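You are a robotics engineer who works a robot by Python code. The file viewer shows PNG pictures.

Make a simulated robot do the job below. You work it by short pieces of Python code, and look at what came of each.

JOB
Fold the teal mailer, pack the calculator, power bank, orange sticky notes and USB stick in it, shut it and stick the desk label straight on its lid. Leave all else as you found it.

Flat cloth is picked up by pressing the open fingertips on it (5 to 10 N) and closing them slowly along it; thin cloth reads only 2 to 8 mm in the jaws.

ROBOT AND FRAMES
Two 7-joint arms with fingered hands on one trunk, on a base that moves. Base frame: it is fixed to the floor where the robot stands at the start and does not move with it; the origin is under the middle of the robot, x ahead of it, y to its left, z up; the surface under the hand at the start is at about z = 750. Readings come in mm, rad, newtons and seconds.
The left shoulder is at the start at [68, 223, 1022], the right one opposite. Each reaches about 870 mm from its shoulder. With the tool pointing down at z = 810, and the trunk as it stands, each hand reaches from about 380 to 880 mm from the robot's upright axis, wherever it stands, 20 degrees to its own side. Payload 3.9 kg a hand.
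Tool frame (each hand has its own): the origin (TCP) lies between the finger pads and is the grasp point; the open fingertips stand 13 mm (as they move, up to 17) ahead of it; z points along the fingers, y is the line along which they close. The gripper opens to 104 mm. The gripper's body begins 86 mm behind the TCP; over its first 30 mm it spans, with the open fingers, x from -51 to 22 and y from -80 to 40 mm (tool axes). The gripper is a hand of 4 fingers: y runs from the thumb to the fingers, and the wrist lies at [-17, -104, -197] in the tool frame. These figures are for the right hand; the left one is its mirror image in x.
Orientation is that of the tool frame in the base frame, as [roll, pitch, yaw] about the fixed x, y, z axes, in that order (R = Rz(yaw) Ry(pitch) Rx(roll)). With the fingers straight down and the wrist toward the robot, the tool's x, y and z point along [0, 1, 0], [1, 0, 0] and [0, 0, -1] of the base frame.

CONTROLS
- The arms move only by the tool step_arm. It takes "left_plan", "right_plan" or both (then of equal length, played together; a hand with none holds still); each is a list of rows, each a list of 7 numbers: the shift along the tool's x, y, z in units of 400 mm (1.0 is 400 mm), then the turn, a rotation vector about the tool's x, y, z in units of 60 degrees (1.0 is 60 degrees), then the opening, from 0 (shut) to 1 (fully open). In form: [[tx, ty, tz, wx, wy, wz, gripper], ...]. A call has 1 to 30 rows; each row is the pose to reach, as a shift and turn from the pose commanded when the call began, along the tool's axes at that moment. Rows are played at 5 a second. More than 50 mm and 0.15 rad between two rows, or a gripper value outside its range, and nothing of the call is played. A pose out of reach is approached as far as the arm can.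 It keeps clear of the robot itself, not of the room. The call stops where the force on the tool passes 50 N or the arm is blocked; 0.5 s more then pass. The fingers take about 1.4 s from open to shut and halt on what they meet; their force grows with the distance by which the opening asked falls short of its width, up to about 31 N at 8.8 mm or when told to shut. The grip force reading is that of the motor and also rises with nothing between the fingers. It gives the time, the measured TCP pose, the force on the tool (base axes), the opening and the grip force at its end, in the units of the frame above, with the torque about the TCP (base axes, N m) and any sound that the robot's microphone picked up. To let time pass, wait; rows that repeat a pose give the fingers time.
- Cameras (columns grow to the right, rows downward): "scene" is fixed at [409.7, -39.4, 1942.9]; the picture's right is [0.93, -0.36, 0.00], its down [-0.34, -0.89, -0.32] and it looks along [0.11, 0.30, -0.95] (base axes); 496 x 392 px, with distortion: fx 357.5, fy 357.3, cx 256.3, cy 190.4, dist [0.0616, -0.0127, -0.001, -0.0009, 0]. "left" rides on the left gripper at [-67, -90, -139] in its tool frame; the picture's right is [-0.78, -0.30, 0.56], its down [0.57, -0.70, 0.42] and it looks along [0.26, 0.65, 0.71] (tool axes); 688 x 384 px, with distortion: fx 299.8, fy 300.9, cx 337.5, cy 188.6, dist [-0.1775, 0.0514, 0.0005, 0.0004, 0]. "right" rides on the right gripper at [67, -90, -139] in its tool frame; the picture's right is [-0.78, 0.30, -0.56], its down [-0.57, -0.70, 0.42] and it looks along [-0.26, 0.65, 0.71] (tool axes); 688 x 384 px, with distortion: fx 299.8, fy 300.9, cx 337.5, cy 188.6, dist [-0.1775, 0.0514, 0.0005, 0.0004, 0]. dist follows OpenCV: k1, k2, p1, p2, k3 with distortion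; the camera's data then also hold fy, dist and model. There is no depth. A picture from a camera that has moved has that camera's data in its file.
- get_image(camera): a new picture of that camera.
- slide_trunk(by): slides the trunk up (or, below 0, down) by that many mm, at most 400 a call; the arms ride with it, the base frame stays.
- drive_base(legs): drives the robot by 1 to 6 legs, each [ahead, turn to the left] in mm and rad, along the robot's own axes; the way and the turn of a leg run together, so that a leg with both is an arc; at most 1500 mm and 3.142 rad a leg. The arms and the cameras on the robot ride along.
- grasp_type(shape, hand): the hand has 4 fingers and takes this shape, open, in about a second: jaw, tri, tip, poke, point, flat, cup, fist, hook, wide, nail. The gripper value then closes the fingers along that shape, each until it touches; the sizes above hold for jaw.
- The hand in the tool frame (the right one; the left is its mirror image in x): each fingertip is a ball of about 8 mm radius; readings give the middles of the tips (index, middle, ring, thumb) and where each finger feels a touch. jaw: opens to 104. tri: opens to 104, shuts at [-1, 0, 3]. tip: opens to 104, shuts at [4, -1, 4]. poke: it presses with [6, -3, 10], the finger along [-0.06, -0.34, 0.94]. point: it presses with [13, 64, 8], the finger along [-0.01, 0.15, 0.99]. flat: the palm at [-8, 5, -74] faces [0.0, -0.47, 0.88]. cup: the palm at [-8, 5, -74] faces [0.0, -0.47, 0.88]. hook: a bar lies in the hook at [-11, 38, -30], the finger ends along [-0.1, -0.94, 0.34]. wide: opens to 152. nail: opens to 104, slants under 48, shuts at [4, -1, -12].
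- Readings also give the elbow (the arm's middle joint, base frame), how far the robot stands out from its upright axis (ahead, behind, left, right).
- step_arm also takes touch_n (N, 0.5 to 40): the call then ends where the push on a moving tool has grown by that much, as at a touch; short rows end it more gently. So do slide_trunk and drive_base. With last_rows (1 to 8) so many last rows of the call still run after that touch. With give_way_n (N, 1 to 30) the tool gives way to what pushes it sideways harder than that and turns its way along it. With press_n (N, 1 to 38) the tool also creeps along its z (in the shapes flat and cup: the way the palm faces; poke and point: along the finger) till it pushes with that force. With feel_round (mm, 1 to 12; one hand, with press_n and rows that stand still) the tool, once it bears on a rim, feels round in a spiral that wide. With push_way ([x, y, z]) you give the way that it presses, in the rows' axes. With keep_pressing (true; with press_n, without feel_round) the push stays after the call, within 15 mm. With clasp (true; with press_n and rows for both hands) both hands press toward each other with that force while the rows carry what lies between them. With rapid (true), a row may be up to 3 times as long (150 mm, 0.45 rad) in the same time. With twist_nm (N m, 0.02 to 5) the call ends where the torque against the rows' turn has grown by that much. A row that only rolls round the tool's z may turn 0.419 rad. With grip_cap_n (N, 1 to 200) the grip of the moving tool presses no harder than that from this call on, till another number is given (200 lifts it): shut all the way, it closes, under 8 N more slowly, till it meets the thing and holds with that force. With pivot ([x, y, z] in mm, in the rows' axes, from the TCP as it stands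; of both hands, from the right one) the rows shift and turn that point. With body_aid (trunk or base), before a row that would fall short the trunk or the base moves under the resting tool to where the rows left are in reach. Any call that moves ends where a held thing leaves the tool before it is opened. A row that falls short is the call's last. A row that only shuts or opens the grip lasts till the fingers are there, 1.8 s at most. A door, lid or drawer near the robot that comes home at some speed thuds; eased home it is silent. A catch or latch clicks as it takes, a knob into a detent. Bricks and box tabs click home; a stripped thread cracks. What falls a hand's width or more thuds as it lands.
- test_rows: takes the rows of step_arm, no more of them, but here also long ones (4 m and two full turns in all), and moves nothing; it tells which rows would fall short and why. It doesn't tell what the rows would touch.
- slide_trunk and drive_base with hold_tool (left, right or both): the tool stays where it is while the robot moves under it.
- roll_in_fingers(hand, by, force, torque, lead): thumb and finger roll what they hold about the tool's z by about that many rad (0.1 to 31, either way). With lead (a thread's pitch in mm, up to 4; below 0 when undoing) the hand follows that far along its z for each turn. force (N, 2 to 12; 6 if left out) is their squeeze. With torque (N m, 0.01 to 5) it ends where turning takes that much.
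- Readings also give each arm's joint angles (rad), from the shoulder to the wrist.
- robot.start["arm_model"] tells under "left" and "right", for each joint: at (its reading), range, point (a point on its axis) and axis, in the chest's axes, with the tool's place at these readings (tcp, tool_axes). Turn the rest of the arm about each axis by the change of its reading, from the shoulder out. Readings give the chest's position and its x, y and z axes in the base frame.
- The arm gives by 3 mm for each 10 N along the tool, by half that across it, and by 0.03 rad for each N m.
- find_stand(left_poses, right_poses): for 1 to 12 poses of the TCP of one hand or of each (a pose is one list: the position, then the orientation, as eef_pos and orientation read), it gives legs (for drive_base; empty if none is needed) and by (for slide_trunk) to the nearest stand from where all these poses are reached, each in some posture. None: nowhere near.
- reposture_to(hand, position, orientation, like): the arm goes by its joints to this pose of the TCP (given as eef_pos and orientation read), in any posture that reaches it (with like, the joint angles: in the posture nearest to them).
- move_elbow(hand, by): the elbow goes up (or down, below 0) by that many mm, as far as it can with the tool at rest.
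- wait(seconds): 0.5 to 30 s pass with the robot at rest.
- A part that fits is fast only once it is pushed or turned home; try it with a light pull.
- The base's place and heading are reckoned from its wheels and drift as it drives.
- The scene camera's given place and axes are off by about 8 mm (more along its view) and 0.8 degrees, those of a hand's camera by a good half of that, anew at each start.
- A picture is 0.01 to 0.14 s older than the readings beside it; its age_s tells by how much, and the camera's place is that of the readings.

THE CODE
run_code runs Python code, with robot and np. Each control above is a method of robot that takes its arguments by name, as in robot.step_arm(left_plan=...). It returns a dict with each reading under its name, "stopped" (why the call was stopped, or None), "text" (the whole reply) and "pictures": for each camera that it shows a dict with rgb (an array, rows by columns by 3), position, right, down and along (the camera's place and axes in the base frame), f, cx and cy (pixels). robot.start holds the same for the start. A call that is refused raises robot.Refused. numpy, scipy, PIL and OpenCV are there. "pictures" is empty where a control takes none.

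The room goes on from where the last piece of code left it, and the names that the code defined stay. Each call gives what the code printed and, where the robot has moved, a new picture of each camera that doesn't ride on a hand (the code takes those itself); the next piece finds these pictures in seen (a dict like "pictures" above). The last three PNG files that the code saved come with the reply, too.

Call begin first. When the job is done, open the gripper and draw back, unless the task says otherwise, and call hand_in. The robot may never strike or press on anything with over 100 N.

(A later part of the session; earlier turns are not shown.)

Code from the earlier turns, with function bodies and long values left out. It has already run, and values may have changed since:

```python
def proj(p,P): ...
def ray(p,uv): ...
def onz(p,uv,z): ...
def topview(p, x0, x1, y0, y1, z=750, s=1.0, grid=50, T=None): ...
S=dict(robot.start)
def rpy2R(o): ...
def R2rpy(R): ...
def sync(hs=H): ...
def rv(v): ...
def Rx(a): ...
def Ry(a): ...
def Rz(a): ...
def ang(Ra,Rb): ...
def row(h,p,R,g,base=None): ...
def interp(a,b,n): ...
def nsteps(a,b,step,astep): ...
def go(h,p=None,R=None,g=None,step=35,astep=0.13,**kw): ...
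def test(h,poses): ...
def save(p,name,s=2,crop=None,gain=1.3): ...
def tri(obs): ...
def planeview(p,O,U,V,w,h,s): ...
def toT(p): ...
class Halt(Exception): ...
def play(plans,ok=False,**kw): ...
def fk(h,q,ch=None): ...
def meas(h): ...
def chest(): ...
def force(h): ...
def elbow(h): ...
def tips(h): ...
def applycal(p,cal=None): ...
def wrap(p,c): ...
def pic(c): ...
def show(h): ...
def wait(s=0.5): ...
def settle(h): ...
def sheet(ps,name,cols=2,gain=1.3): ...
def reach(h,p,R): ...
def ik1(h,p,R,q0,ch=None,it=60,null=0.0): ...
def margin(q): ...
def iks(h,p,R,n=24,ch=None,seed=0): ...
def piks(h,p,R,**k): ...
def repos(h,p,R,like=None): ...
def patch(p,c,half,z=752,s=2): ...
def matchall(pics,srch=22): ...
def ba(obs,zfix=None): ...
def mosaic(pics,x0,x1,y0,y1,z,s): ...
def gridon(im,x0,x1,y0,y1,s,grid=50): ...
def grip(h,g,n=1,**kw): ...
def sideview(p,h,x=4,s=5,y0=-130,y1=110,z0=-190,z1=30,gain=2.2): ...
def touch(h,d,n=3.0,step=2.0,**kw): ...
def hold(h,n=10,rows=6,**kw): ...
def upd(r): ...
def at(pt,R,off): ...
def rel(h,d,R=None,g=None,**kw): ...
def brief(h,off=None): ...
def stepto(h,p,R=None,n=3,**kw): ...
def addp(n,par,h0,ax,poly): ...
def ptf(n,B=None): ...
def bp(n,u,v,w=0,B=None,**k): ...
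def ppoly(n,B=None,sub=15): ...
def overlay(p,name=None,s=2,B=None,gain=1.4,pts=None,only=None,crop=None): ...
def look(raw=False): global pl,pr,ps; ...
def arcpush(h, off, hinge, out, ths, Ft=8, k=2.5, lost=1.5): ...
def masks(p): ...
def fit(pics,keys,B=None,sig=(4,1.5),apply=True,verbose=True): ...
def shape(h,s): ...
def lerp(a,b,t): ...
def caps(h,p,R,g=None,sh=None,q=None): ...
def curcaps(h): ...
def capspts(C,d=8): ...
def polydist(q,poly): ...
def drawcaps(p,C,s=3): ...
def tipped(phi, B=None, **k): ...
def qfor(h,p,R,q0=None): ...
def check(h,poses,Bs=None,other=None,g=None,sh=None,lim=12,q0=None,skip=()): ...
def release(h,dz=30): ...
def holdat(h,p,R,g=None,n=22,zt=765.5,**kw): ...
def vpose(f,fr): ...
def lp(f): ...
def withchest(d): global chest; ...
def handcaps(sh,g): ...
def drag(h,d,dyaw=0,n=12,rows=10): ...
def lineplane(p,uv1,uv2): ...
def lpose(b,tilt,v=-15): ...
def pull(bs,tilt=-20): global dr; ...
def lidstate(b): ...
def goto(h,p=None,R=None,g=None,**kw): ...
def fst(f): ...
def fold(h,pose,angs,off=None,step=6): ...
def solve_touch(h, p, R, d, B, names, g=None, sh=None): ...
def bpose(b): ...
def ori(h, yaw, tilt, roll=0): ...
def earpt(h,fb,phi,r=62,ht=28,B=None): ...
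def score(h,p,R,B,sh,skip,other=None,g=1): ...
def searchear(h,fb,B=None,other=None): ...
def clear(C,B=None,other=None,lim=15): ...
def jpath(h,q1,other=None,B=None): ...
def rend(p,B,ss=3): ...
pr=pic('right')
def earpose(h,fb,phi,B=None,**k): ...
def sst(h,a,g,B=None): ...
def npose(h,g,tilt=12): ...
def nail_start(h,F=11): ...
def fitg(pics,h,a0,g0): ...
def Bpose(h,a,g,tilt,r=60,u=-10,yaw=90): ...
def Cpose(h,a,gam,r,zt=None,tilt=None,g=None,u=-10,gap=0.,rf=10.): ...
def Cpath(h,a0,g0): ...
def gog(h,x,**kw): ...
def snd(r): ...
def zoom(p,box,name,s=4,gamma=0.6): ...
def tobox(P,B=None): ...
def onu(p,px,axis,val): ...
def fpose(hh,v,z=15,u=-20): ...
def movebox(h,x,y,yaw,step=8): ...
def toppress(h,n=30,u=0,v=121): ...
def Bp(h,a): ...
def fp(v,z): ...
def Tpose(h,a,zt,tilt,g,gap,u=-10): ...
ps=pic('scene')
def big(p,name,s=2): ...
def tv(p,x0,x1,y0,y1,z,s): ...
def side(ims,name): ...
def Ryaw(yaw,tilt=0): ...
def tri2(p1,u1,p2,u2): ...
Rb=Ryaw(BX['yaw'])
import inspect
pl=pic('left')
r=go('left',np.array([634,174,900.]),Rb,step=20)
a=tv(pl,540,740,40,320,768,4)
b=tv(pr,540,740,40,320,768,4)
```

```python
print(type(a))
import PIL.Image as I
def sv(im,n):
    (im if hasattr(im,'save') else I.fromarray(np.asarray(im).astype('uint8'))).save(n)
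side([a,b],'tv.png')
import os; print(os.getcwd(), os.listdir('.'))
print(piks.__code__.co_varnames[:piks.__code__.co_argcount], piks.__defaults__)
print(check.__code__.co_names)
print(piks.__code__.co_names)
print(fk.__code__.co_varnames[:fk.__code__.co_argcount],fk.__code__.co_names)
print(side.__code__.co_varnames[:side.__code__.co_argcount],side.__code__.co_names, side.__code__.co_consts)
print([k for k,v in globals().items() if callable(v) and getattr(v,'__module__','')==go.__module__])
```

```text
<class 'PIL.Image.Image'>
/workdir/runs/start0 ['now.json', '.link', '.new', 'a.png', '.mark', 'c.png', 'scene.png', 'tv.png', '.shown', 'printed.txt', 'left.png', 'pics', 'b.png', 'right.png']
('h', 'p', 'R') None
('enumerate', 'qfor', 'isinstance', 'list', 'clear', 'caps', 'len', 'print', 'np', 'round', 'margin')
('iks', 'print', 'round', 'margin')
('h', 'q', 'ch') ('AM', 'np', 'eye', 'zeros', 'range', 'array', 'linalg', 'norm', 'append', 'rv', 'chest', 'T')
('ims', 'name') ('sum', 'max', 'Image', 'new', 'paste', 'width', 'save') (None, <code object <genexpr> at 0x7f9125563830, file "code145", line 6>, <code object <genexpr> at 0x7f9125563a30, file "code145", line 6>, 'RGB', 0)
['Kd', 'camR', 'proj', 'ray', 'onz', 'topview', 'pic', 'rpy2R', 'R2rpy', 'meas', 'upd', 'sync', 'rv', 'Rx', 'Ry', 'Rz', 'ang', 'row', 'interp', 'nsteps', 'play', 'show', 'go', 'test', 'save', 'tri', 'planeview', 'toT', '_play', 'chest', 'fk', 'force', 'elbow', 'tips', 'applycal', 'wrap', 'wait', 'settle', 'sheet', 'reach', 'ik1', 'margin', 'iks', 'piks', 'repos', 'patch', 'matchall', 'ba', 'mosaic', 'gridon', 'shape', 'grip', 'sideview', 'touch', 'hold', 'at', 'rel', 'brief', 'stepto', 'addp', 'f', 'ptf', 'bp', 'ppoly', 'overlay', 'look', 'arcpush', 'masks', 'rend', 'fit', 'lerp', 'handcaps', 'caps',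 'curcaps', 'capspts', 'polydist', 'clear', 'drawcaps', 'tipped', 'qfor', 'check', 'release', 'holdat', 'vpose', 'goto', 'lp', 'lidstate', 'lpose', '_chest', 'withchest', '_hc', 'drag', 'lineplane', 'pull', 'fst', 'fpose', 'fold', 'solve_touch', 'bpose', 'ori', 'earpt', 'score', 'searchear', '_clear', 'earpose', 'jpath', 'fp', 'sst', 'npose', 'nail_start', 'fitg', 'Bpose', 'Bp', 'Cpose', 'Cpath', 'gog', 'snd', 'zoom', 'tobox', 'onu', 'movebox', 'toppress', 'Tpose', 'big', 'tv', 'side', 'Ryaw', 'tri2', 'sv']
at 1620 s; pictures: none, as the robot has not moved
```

View /workdir/runs/start0/tv.png

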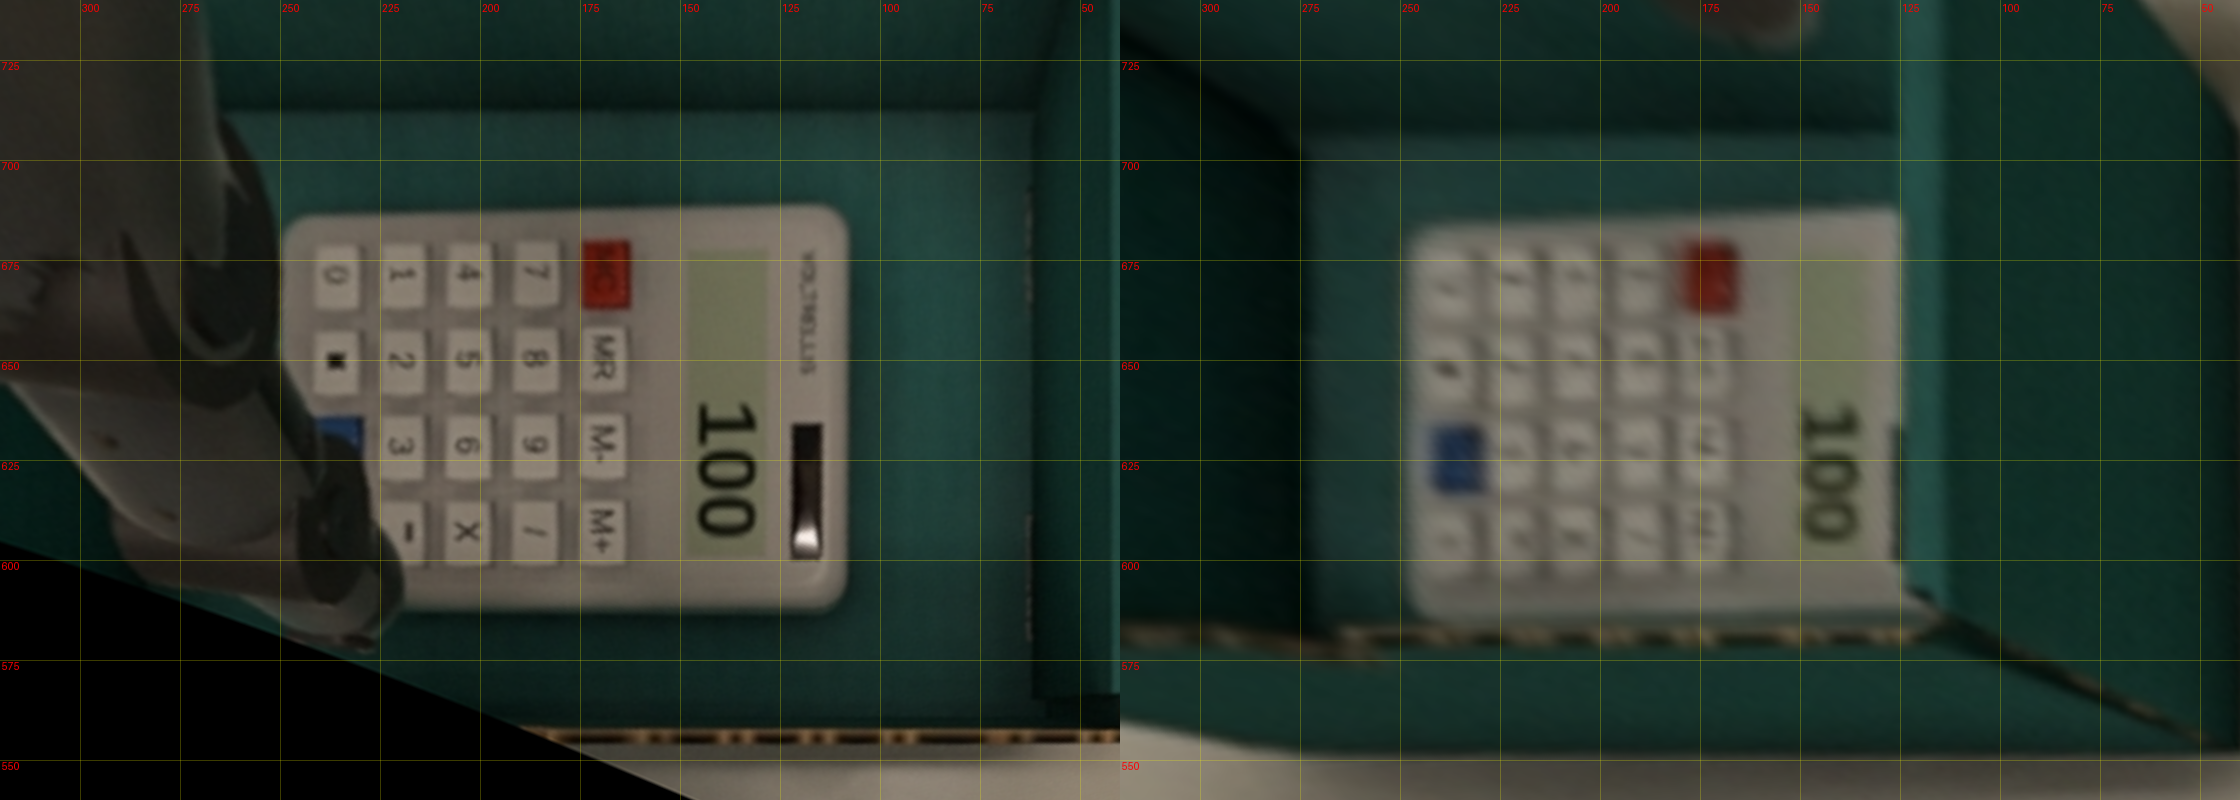

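```python
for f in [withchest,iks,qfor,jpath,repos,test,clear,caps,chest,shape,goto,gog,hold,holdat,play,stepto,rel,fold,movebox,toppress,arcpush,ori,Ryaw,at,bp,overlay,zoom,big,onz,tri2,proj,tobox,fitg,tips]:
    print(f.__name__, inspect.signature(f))
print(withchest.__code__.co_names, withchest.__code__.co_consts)
print(chest())
P=[(np.array([600,300,910.]),Rb),(np.array([620,430,900.]),Rb),(np.array([680,450,900.]),Rb)]
check('left',P,g=0.72,sh='wide')
```

```text
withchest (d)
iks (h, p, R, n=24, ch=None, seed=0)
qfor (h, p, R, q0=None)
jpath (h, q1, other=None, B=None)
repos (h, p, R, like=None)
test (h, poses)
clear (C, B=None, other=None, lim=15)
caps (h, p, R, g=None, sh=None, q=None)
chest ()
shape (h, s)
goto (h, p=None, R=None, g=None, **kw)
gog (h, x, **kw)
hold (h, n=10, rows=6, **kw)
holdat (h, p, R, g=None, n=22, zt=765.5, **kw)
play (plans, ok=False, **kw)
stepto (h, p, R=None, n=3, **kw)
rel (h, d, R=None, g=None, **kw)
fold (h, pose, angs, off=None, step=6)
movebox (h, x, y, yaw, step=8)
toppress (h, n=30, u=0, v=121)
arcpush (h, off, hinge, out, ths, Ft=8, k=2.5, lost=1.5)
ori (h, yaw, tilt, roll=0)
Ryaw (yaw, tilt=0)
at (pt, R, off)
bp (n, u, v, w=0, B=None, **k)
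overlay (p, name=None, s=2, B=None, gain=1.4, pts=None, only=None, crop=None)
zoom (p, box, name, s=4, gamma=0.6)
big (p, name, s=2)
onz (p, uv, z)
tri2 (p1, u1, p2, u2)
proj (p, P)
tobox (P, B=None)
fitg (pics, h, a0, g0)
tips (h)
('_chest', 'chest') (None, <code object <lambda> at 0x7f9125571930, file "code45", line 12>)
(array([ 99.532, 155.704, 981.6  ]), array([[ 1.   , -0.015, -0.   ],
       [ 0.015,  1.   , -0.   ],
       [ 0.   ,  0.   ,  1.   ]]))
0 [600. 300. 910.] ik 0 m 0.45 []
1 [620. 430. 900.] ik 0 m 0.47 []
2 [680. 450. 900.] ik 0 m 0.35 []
at 1620 s; pictures: none, as the robot has not moved
```

```python
go('left',np.array([600,300,910.]),Rb)
go('left',np.array([620,450,900.]),Rb)
for dx in [88,100]:
    withchest(np.array([dx,0,0.]))
    print('dx',dx,chest()[0])
    for yaw,tilt in [(-4.3,0),(85.7,0),(-94.3,0)]:
        for z in [763,860]:
            print(yaw,z); piks('left',np.array([948,397,z]),Ryaw(yaw,tilt))
withchest(np.zeros(3)); print(chest()[0], S['stands out'], S['trunk travel left (down, up)'])
```

```text
left t 1623.1 pos [599.6 300.2 908.2] err [-0.4  0.2 -1.8] aerr 0.007 F [-0.8 -0.   0.6] w 108.8 gf 0.0 elb [ 330.  617. 1066.]
left t 1624.7 pos [620.2 449.6 899. ] err [ 0.2 -0.4 -1. ] aerr 0.005 F [-0.1  0.3  0. ] w 108.8 gf 0.1 elb [ 226.  651. 1079.]
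dx 88 [187.719 155.634 981.6  ]
-4.3 763
[ 0.93  0.55 -0.45  1.2   0.63 -1.26  0.35] m 0.75 elb [512. 481. 866.] wr [845. 422. 960.]
[ 1.03 -0.02  0.42  1.04 -0.15 -1.35 -0.15] m 0.38 elb [525. 341. 853.] wr [845. 422. 960.]
[ 1.39 -0.23  1.25  0.95 -0.76 -1.18 -0.45] m 0.17 elb [537. 273. 925.] wr [845. 422. 960.]
[ 1.66 -0.25  1.99  1.27  2.15  1.03  2.14] m 0.15 elb [537. 252. 976.] wr [845. 422. 960.]
[ 1.38  0.91 -1.38  0.88 -1.57  0.83 -2.94] m 0.06 elb [ 522.  527. 1000.] wr [845. 422. 960.]
-4.3 860
[ 1.13  0.73 -0.62  1.23  0.88 -1.33  0.43] m 0.67 elb [526. 507. 935.] wr [ 845.  422. 1057.]
[ 1.11  0.19  0.14  1.09  0.14 -1.53  0.02] m 0.48 elb [543. 386. 887.] wr [ 845.  422. 1057.]
[ 1.35 -0.11  0.83  0.97 -0.49 -1.43 -0.3 ] m 0.29 elb [547. 301. 931.] wr [ 845.  422. 1057.]
[ 1.81 -0.2   1.95  1.28  2.02  1.16  2.22] m 0.20 elb [ 538.  252. 1021.] wr [ 845.  422. 1057.]
[ 1.52  0.95 -1.34  0.87 -1.54  0.99 -2.97] m 0.03 elb [ 520.  526. 1039.] wr [ 845.  422. 1057.]
85.7 763
85.7 860
-94.3 763
-94.3 860
dx 100 [199.719 155.634 981.6  ]
-4.3 763
[ 0.89  0.59 -0.47  1.28  0.65 -1.27  0.39] m 0.73 elb [516. 494. 861.] wr [845. 422. 960.]
[ 0.95  0.02  0.3   1.14 -0.05 -1.4  -0.09] m 0.43 elb [528. 355. 835.] wr [845. 422. 960.]
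[ 1.38 -0.28  1.26  1.03 -0.76 -1.2  -0.49] m 0.12 elb [543. 262. 921.] wr [845. 422. 960.]
[ 1.68 -0.29  2.01  1.35  2.17  1.04  2.1 ] m 0.11 elb [544. 240. 977.] wr [845. 422. 960.]
[ 1.39  0.96 -1.4   0.97 -1.58  0.82 -2.89] m 0.11 elb [ 527.  538. 1006.] wr [845. 422. 960.]
-4.3 860
[ 1.11  0.78 -0.65  1.32  0.91 -1.33  0.48] m 0.67 elb [530. 522. 937.] wr [ 845.  422. 1057.]
[ 1.06  0.21  0.11  1.18  0.17 -1.57  0.04] m 0.44 elb [550. 393. 874.] wr [ 845.  422. 1057.]
[ 1.28 -0.11  0.73  1.07 -0.42 -1.49 -0.28] m 0.29 elb [555. 303. 912.] wr [ 845.  422. 1057.]
[ 1.83 -0.24  1.97  1.36  2.03  1.17  2.18] m 0.16 elb [ 545.  241. 1023.] wr [ 845.  422. 1057.]
[ 1.51  1.   -1.35  0.96 -1.55  0.99 -2.93] m 0.07 elb [ 523.  538. 1043.] wr [ 845.  422. 1057.]
85.7 763
[ 1.5   0.01  1.23  0.45  1.56  1.55 -1.79] m 0.41 elb [572. 327. 974.] wr [923. 294. 960.]
[ 1.53  0.27 -1.62  0.4   1.26 -1.6   1.92] m 0.36 elb [575. 347. 976.] wr [923. 294. 960.]
85.7 860
[ 1.66  0.09  1.25  0.36  1.53  1.66 -1.84] m 0.33 elb [ 574.  337. 1028.] wr [ 923.  294. 1057.]
[ 1.71  0.29 -1.81  0.36  1.5  -1.68  1.82] m 0.33 elb [ 574.  338. 1026.] wr [ 923.  294. 1057.]
-94.3 763
-94.3 860
[ 99.719 155.634 981.6  ] [604.0, 235.0, 568.0, 565.0] [-435.0, 505.0]
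at 1625 s; pictures: scene
```

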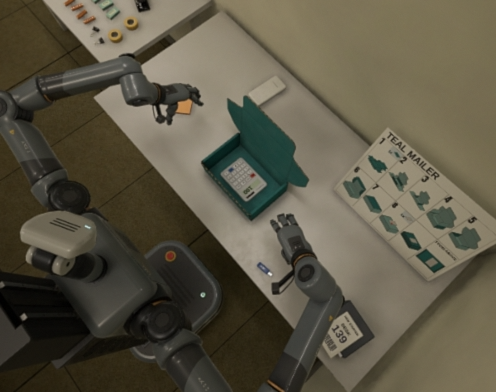

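```python
for dx in [0,45,88]:
    withchest(np.array([dx,0,0.]))
    for yaw in [-90,-75,90]:
        print('dx',dx,'yaw',yaw); piks('left',np.array([638,179,788.]),Ryaw(yaw,0))
withchest(np.zeros(3))
print([ (j['range']) for j in robot.start['arm_model']['left']['joints']] if 'joints' in robot.start['arm_model']['left'] else robot.start['arm_model']['left'].keys())
```

```text
dx 0 yaw -90
[ 1.53  0.99 -1.6   1.5  -0.81  0.91  2.06] m 0.94 elb [ 426.  535. 1038.] wr [655. 283. 985.]
[ 1.01  0.8  -0.77  1.83  1.63 -1.3  -0.51] m 0.69 elb [416. 531. 909.] wr [655. 283. 985.]
[ 2.36  0.51 -2.54  1.52 -2.62 -0.79 -1.67] m 0.03 elb [ 401.  360. 1205.] wr [655. 283. 985.]
dx 0 yaw -75
[ 1.66  1.05 -1.76  1.63 -0.83  0.69  2.34] m 0.66 elb [ 415.  541. 1070.] wr [627. 284. 985.]
[ 0.93  0.82 -0.75  1.95  1.42 -1.24 -0.19] m 0.57 elb [403. 542. 895.] wr [627. 284. 985.]
[ 2.42  0.52 -2.56  1.63 -2.55 -0.59 -1.52] m 0.00 elb [ 387.  360. 1220.] wr [627. 284. 985.]
dx 0 yaw 90
[ 1.99  0.4  -1.96  1.19 -1.25  1.72 -0.61] m 0.29 elb [ 455.  345. 1114.] wr [621.  75. 985.]
[ 2.15  0.36 -2.01  1.56  2.07 -1.58  2.83] m 0.17 elb [ 435.  323. 1151.] wr [621.  75. 985.]
dx 45 yaw -90
[ 1.55  1.09 -1.63  1.7  -0.85  0.83  2.15] m 0.81 elb [ 454.  555. 1050.] wr [655. 283. 985.]
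[ 0.93  0.87 -0.75  2.02  1.6  -1.28 -0.4 ] m 0.49 elb [443. 553. 903.] wr [655. 283. 985.]
[ 2.45  0.56 -2.54  1.72 -2.58 -0.7  -1.71] m 0.03 elb [ 425.  368. 1227.] wr [655. 283. 985.]
dx 45 yaw -75
[ 1.73  1.14 -1.83  1.81 -0.88  0.61  2.43] m 0.57 elb [ 443.  555. 1087.] wr [627. 284. 985.]
[ 0.86  0.89 -0.74  2.13  1.39 -1.24 -0.09] m 0.39 elb [430. 561. 891.] wr [627. 284. 985.]
[ 2.51  0.58 -2.56  1.82 -2.5  -0.51 -1.57] m 0.01 elb [ 411.  369. 1239.] wr [627. 284. 985.]
dx 45 yaw 90
[ 2.05  0.46 -1.96  1.39 -1.21  1.69 -0.49] m 0.32 elb [ 493.  355. 1133.] wr [621.  75. 985.]
dx 88 yaw -90
[ 1.58  1.17 -1.65  1.87 -0.89  0.77  2.23] m 0.64 elb [ 481.  570. 1060.] wr [655. 283. 985.]
[ 0.86  0.92 -0.72  2.19  1.57 -1.27 -0.31] m 0.32 elb [468. 569. 896.] wr [655. 283. 985.]
[ 2.53  0.61 -2.53  1.88 -2.55 -0.62 -1.74] m 0.03 elb [ 448.  377. 1244.] wr [655. 283. 985.]
dx 88 yaw -75
[ 1.79  1.21 -1.88  1.97 -0.95  0.55  2.53] m 0.47 elb [ 469.  566. 1101.] wr [627. 284. 985.]
[ 0.79  0.93 -0.71  2.29  1.34 -1.25 -0.  ] m 0.23 elb [455. 575. 883.] wr [627. 284. 985.]
[ 2.58  0.63 -2.55  1.97 -2.46 -0.43 -1.61] m 0.02 elb [ 435.  379. 1254.] wr [627. 284. 985.]
dx 88 yaw 90
[ 2.09  0.49 -1.95  1.55 -1.18  1.66 -0.38] m 0.34 elb [ 529.  362. 1147.] wr [621.  75. 985.]
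dict_keys(['at', 'range', 'point', 'axis', 'slides', 'tcp', 'tool_axes'])
at 1625 s; pictures: none, as the robot has not moved
```

```python
pt=np.array([720,520,930.]); Rt=Ryaw(-20)
L=iks('left',pt,Rt); piks('left',pt,Rt)
print(type(L),type(L[0]), L[0])
print(np.round(S['left_joint angles'],2))
```

```text
[ 0.93  1.43 -0.52  1.71  1.56 -1.27  0.14] m 0.74 elb [ 303.  641. 1006.] wr [ 628.  572. 1127.]
[ 2.07 -0.03  2.07  1.72  1.88  1.51  1.51] m 0.37 elb [ 441.  273. 1108.] wr [ 628.  572. 1127.]
[ 1.97 -0.03  1.84  1.35 -1.17 -1.58 -1.24] m 0.37 elb [ 451.  281. 1086.] wr [ 628.  572. 1127.]
[-0.85  2.36  0.88  1.52  2.22 -0.83 -0.08] m 0.21 elb [ 277.  587. 1146.] wr [ 628.  572. 1127.]
[ 0.79  0.77  0.1   1.66  0.94 -1.81 -0.04] m 0.20 elb [381. 557. 876.] wr [ 628.  572. 1127.]
[ 1.52  1.58 -1.41  1.36 -1.13  1.03  2.84] m 0.17 elb [ 294.  633. 1079.] wr [ 628.  572. 1127.]
<class 'list'> <class 'tuple'> (array([ 0.927,  1.431, -0.524,  1.712,  1.557, -1.269,  0.139]), array([[ 167.275,  310.073,  981.717],
       [ 182.698,  377.434,  989.508],
       [ 210.909,  459.382,  991.556],
       [ 303.355,  641.299, 1006.367],
       [ 407.416,  619.408, 1044.59 ],
       [ 627.621,  571.536, 1126.526],
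       [ 658.709,  560.213, 1082.618]]))
[ 1.18  1.82 -0.96  1.96 -1.55  1.07 -2.61]
at 1625 s; pictures: none, as the robot has not moved
```

```python
go('left',np.array([660,520,940.]),Ryaw(5),g=0.6)
print(np.round(S['left_joint angles'],2))
q1=L[0][0]
jpath('left',q1)
```

```text
left t 1627.8 pos [658.1 520.8 939.3] err [-1.9  0.8 -0.7] aerr 0.001 F [-0.2 -0.2  0. ] w 94.3 gf 8.6 elb [ 240.  650. 1074.]
[ 1.2   1.76 -0.94  1.7  -1.51  1.16 -2.75]
at 1628 s; pictures: scene
```

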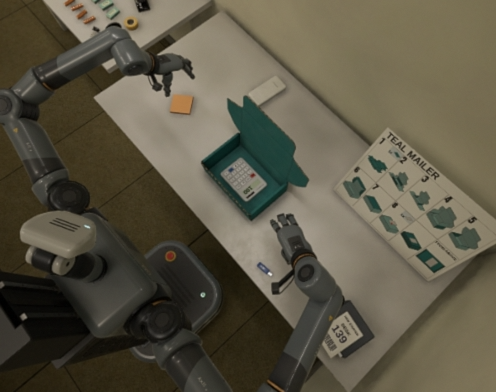

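```python
print(jpath('left',q1))
q0=np.array(S['left_joint angles'])
for s in np.linspace(0,1,9):
    o=fk('left',q0+(q1-q0)*s)
    print(np.round(o[0]), np.round(o[2][3]) if len(o)>2 else '')
```

```text
[]
[659. 521. 938.] [ 239.  650. 1075.]
[ 690.  406. 1020.] [ 249.  650. 1068.]
[ 710.  361. 1141.] [ 259.  649. 1061.]
[ 735.  399. 1246.] [ 268.  649. 1054.]
[ 770.  489. 1282.] [ 276.  648. 1045.]
[ 802.  576. 1234.] [ 284.  646. 1036.]
[ 813.  614. 1127.] [ 291.  645. 1027.]
[ 785.  588. 1010.] [ 297.  643. 1017.]
[720. 520. 930.] [ 303.  642. 1006.]
at 1628 s; pictures: none, as the robot has not moved
```

```python
try:
    r=repos('left',pt,Rt,q1)
except Exception as e: print('ERR',e)
print(np.round(S['left_joint angles'],2), meas('left')[0])
```

```text
left t 1634.3 pos [720.  519.6 930.1] err [-0.  -0.4  0.1] aerr 0.006 F [0.3 0.5 0.1] w 90.5 gf 0.1 elb [ 303.  641. 1003.]
  q [0.922, 1.426, -0.508, 1.707, 1.557, -1.278, 0.133]
[ 0.92  1.43 -0.51  1.71  1.56 -1.28  0.13] [719.951 519.571 930.1  ]
at 1634 s; pictures: scene
```

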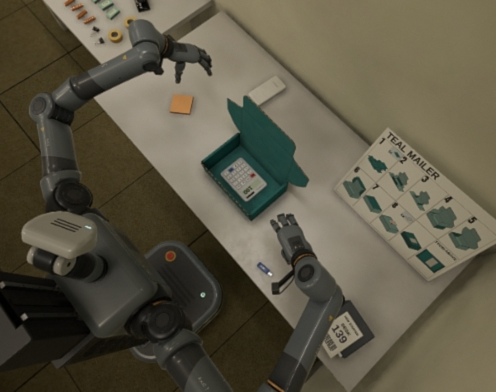

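```python
r=robot.drive_base(legs=[[85,0]],hold_tool='right'); upd(r); print(r['stopped']); sync()
print(chest()[0],meas('left')[0],meas('right')[0],elbow('right'))
Rp=Ryaw(-4.3)
check('left',[(np.array([870,470,900.]),Ryaw(-10)),(np.array([940,420,860.]),Rp),(np.array([948,397,763.]),Rp)],g=1,sh='wide')
go('left',np.array([870,470,900.]),Ryaw(-10),g=1.0)
go('left',np.array([930,440,860.]),Rp,g=1.0)
pl=pic('left'); big(pl,'b.png')
sv(tv(pl,850,1050,310,490,765,5),'a.png')
```

```text
None
[182.854 154.978 979.3  ] [803.975 519.01  930.3  ] [557.742 -89.6   930.5  ] [ 184.534 -317.961 1097.9  ]
0 [870. 470. 900.] ik 0 m 0.75 []
1 [940. 420. 860.] ik 0 m 0.82 []
2 [948. 397. 763.] ik 0 m 0.98 [(5, 'fore', 'dustL')]
left t 1640.2 pos [868.1 470.4 900.5] err [-1.9  0.4  0.5] aerr 0.006 F [-0.2 -0.  -0.2] w 146.8 gf 0.1 elb [449. 606. 979.]
left t 1641.6 pos [928.1 441.5 860.5] err [-1.9  1.5  0.5] aerr 0.006 F [-0.4  0.  -0.7] w 151.5 gf 0.0 elb [495. 553. 963.]
at 1642 s; pictures: scene, b.png, a.png
```

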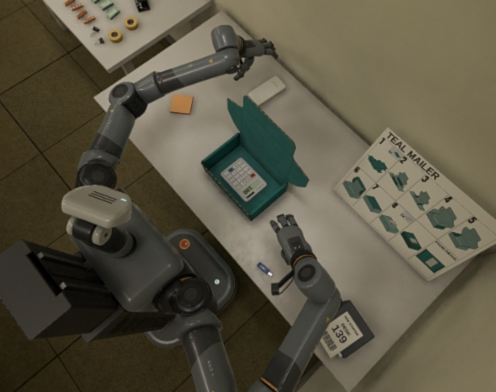

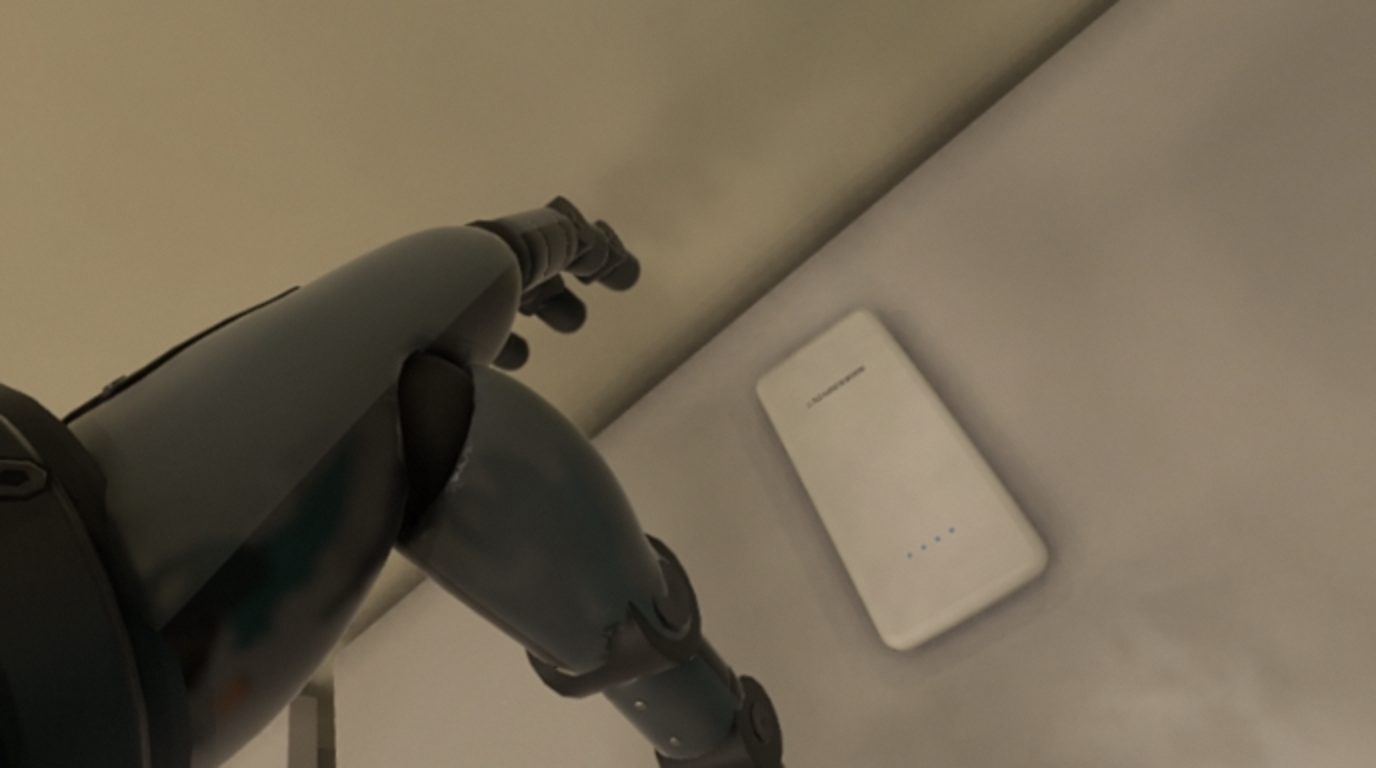

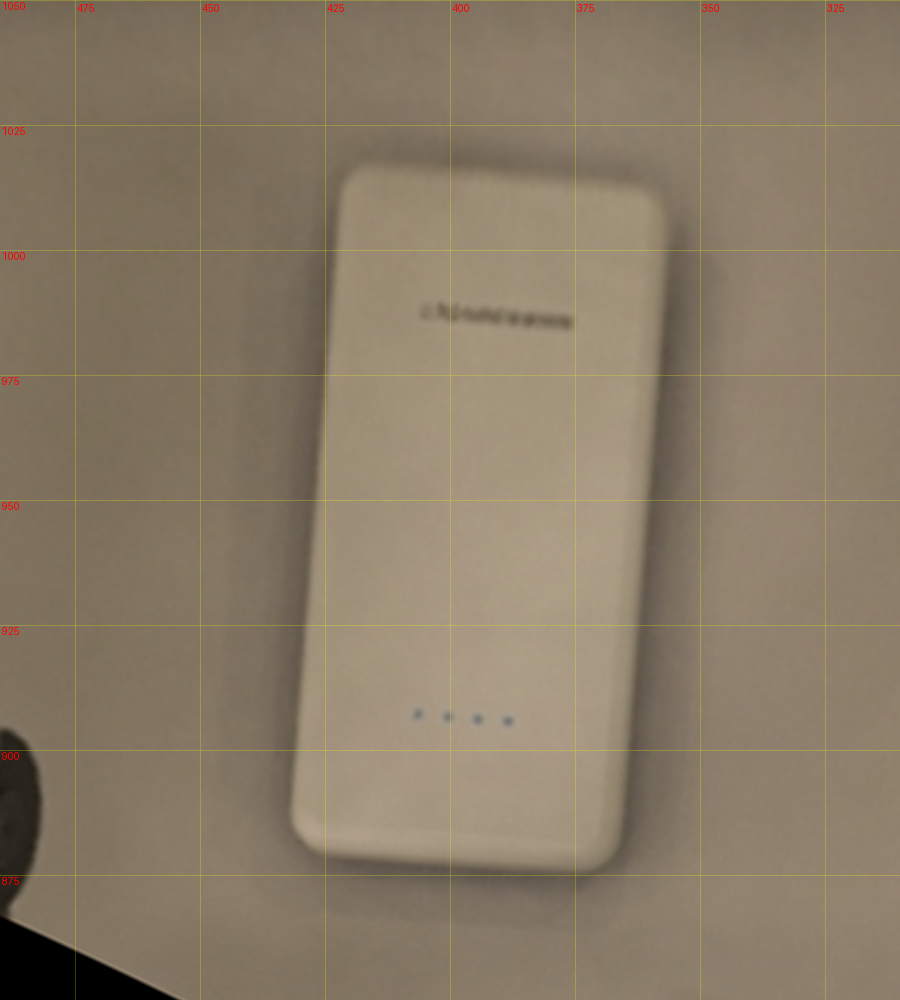

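```python
pp=np.array([948.5,393,800.])
go('left',np.array([948.5,400,820.]),Rp,g=0.88)
hold_=grip('left',0.88,2)
print(S['left_fingertips'],S['left_grip_width']); print(tips('left'))
print(clear(curcaps('left'),lim=60))
grip('left',1.0,2)
print(tips('left'), meas('left')[0])
```

```text
left t 1644.6 pos [947.2 401.3 820.6] err [-1.3  1.3  0.6] aerr 0.005 F [ 0.7 -0.1 -1.6] w 137.0 gf 1.4 elb [513. 526. 949.]
left t 1645.5 pos [946.9 401.3 820.3] err [-1.6  1.3  0.3] aerr 0.005 F [-1.1 -0.2  0.3] w 133.8 gf 0.1 elb [512. 526. 950.]
[[-13.8, 72.6, -6.0], [11.3, 73.6, -5.0], [36.6, 75.0, -9.1], [-0.1, -73.5, -4.9]] 133.8
[[1018.18   381.772  826.257]
 [1021.172  406.713  825.256]
 [1024.582  431.822  829.356]
 [ 873.631  407.044  825.244]]
[(14, 'fore', 'dustL'), (31, 'ring1', 'wall'), (32, 'ring2', 'wall'), (33, 'middle1', 'wall'), (34, 'middle2', 'wall'), (35, 'index1', 'wall'), (36, 'index2', 'wall'), (38, 'j6', 'dustL'), (44, 'ring0', 'wall'), (46, 'middle0', 'wall'), (48, 'index0', 'wall'), (59, 'j6', 'lid')]
left t 1646.6 pos [946.9 401.3 820.3] err [-1.6  1.3  0.3] aerr 0.005 F [0.4 0.5 0. ] w 151.3 gf 0.0 elb [512. 526. 950.]
[[1028.226  379.366  834.251]
 [1031.56   406.085  833.95 ]
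 [1033.849  430.982  837.45 ]
 [ 863.385  408.062  833.95 ]] [946.904 401.301 820.3  ]
at 1647 s; pictures: scene
```

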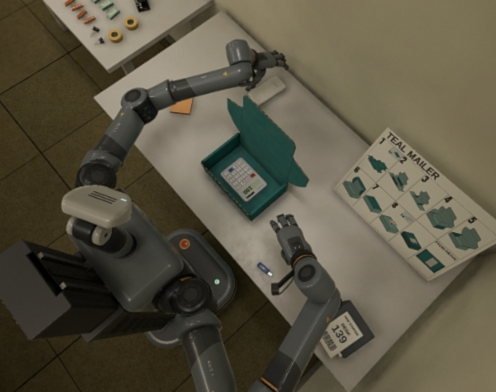

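```python
print([(c[0],c[-1]) for c in curcaps('left')][:8])
go('left',np.array([949.5,393,785.]),Rp,g=1.0,step=12)
print(clear(curcaps('left'),lim=25))
r=touch('left',np.array([0,0,-30.]),n=3,step=3)
print(clear(curcaps('left'),lim=25)); print(tips('left'))
look(True)
```

```text
[('palm', 16), ('palm', 16), ('palm', 16), ('flange', 34), ('j7', 47), ('cam', 22), ('camarm', 10), ('index0', 10)]
left t 1649.7 pos [948.  393.5 785.4] err [-1.5  0.5  0.4] aerr 0.005 F [0.8 0.4 0.2] w 151.3 gf 0.1 elb [513. 524. 936.]
[(1, 'fore', 'dustL')]
left t 1652.1 pos [948.  393.6 755.5] err [-1.5  0.6  0.5] aerr 0.005 F [0.8 0.8 0.8] w 151.3 gf 0.1 elb [511. 522. 923.]
[(3, 'fore', 'dustL'), (9, 'index2', 'table'), (9, 'middle2', 'table'), (9, 'ring2', 'table'), (10, 'thumb2', 'table'), (18, 'index1', 'table'), (18, 'middle1', 'table'), (18, 'ring1', 'table'), (23, 'thumb1', 'table')]
[[1029.308  371.673  769.42 ]
 [1032.642  398.393  769.173]
 [1034.931  423.283  772.723]
 [ 864.467  400.37   769.15 ]]
at 1653 s; pictures: scene, a.png, b.png, c.png
```

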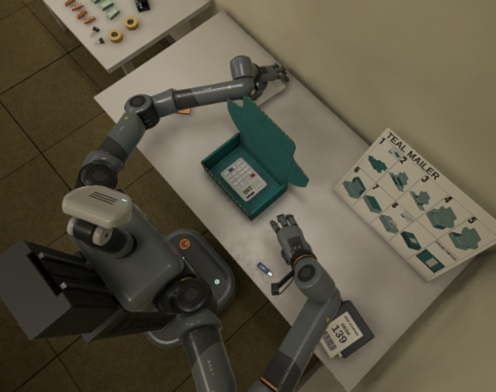

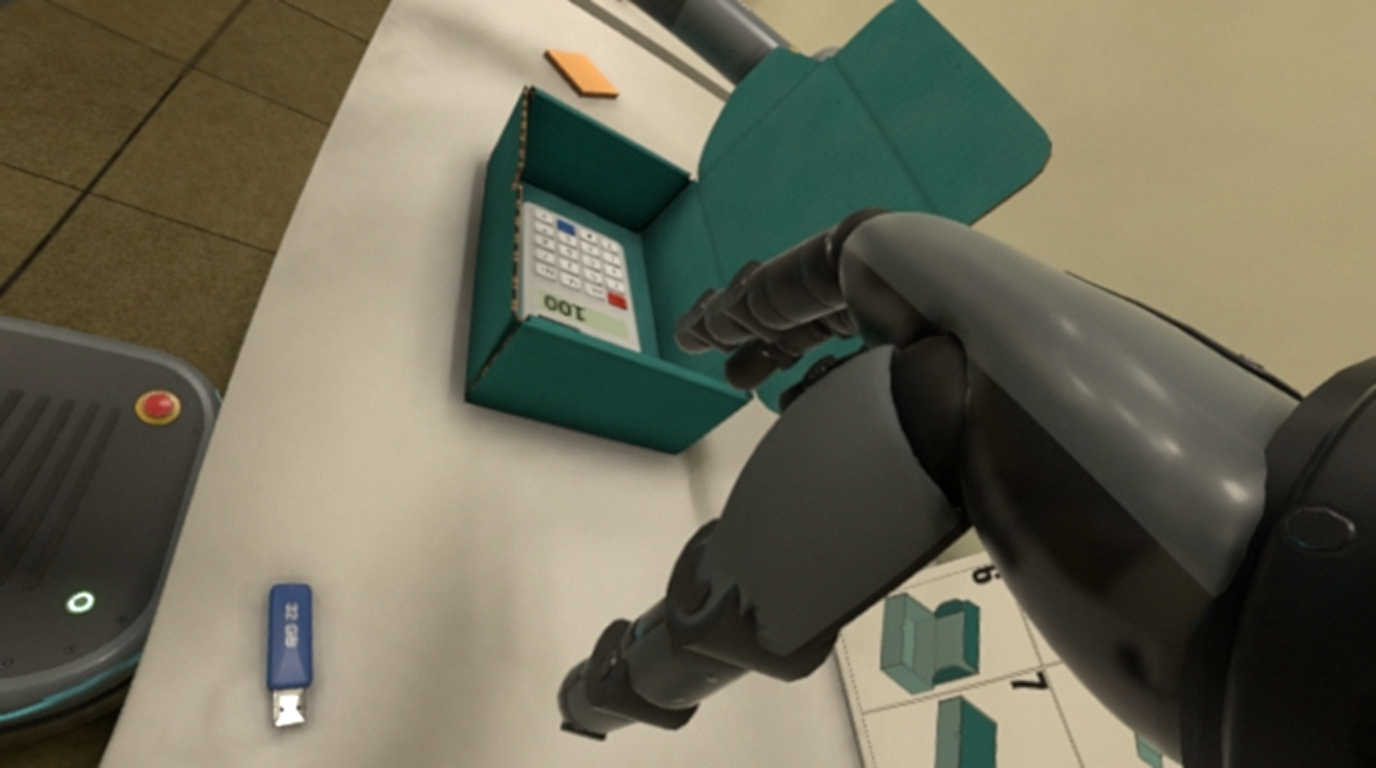

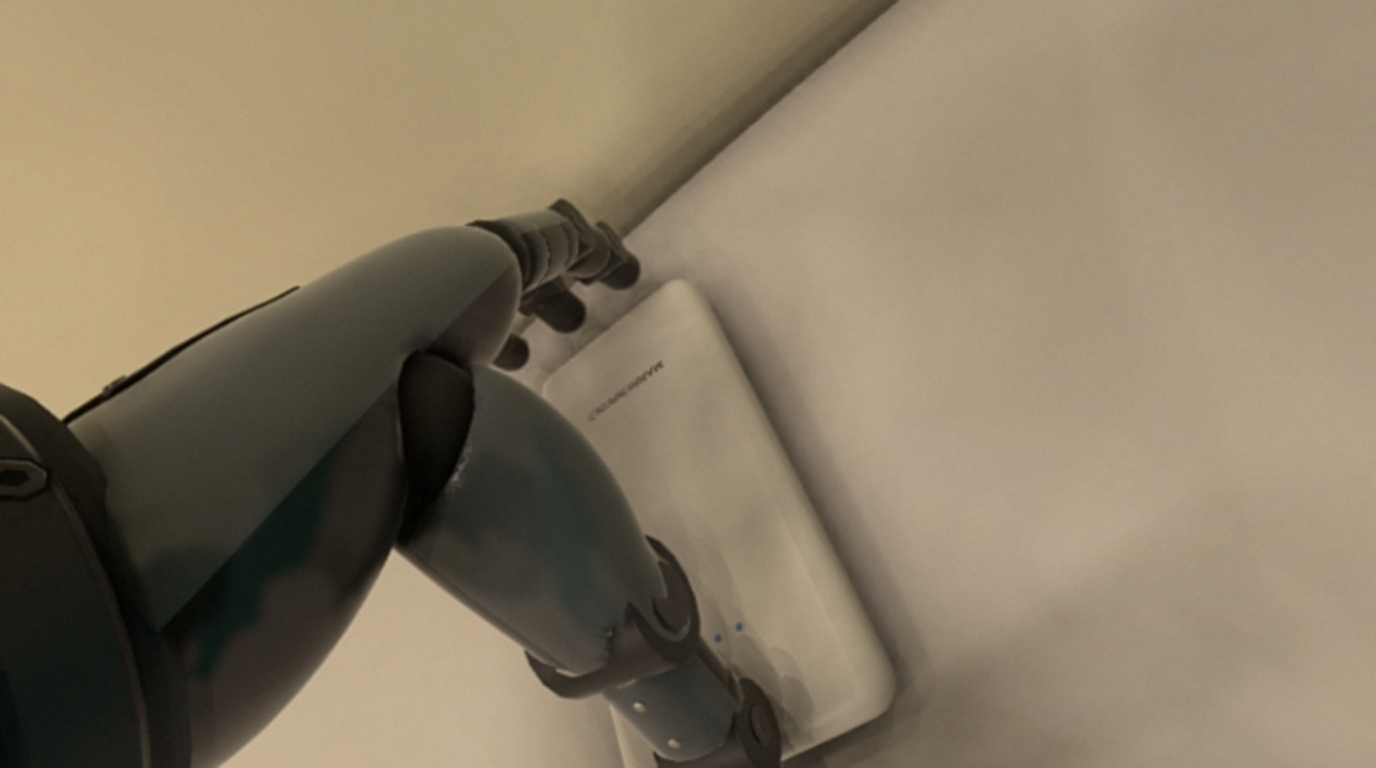

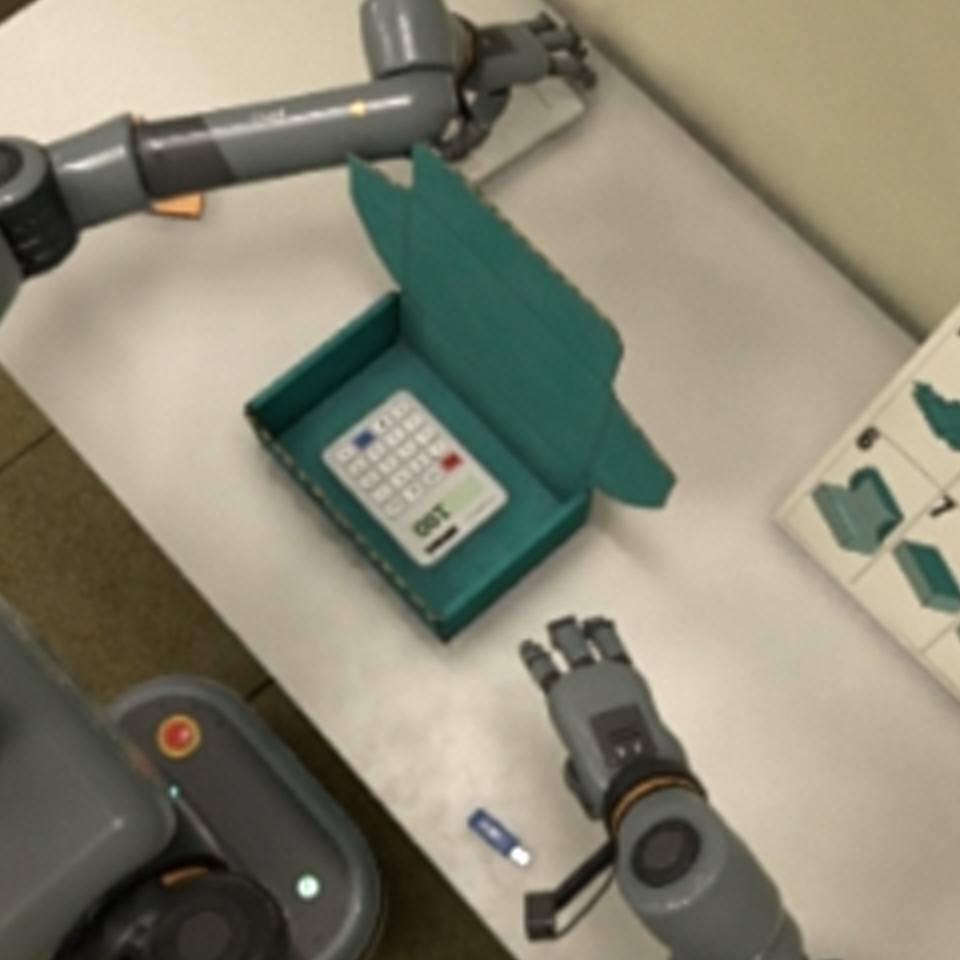

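```python
go('left',np.array([949.5,393,753.5]),Rp,g=1.0,step=3)
grip('left',0.92,2)
grip('left',0.72,4,grip_cap_n=24)
print(tips('left'),S['left_fingertips'])
print([l for l in S['text'].split('\n') if 'touch' in l])
pgrip=meas('left')
go('left',np.array([949.5,393,775]),Rp,step=5)
hold_=robot.wait(seconds=0.6); upd(hold_); print(force('left'),S['left_grip_width'])
pl=pic('left'); big(pl,'b.png')
```

```text
left t 1655.1 pos [949.7 393.9 752.9] err [ 0.2  0.9 -0.6] aerr 0.005 F [-0.6 -0.1  1.5] w 151.3 gf 0.0 elb [510. 522. 924.]
left t 1656.3 pos [948.9 393.6 755.1] err [-0.6  0.6  1.6] aerr 0.005 F [-0.4 -0.1  2.8] w 141.7 gf 5.4 elb [514. 521. 925.]
left t 1657.5 pos [949.2 393.6 755.4] err [-0.3  0.6  1.9] aerr 0.006 F [-1.1  0.3  2.1] w 141.4 gf 4.8 elb [514. 521. 925.]
[[1024.17   372.878  764.272]
 [1027.124  398.626  763.622]
 [1025.006  423.677  762.182]
 [ 869.769  400.337  766.207]] [[-14.7, 76.4, -9.1], [11.2, 77.3, -8.4], [36.0, 73.2, -6.9], [0.4, -79.7, -10.6]]
['left_touch: [[-14.2, 70.3, -8.3], [10.7, 71.0, -5.4], [31.0, 68.8, -6.7], [-0.8, -67.6, -11.1]]']
STOPPED: stopped in row 5 (left hand): the held thing left the tool; the commanded pose is now the measured one
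left t 1658.9 pos [948.3 393.7 767.6] err [0. 0. 0.] aerr 0.000 F [-0.4  0.4  0.6] w 138.0 gf 10.5 elb [512. 524. 927.]
Traceback (most recent call last):
  File "code172", line 7, in <module>
    go('left',np.array([949.5,393,775]),Rp,step=5)
    ~~^^^^^^^^^^^^^^^^^^^^^^^^^^^^^^^^^^^^^^^^^^^^
  File "code3", line 45, in go
    return play({h:interp(a,b,nsteps(a,b,step,astep))},**kw)
  File "code8", line 12, in play
    if r['stopped'] and not ok and 'touch_n' not in kw: raise Halt(r['stopped'])
                                                        ^^^^^^^^^^^^^^^^^^^^^^^^
Halt: stopped in row 5 (left hand): the held thing left the tool; the commanded pose is now the measured one
at 1659 s; pictures: scene
```

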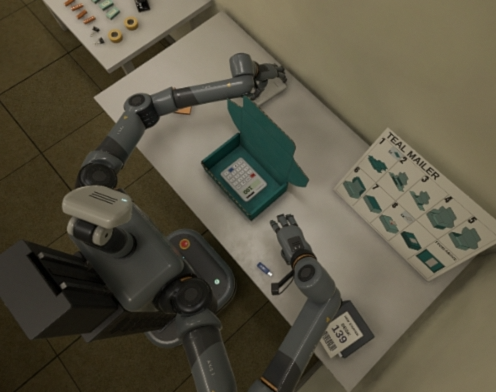

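```python
grip('left',1.0,3)
print(meas('left')[0])
pl=pic('left'); big(pl,'b.png')
sv(tv(pl,850,1050,310,490,764,5),'a.png')
```

```text
left t 1663.9 pos [948.8 393.9 776.9] err [0.5 0.1 9.3] aerr 0.010 F [-0.5  0.2 -1.1] w 151.2 gf 0.0 elb [512. 523. 931.]
[948.819 393.859 776.9  ]
at 1664 s; pictures: scene, b.png, a.png
```

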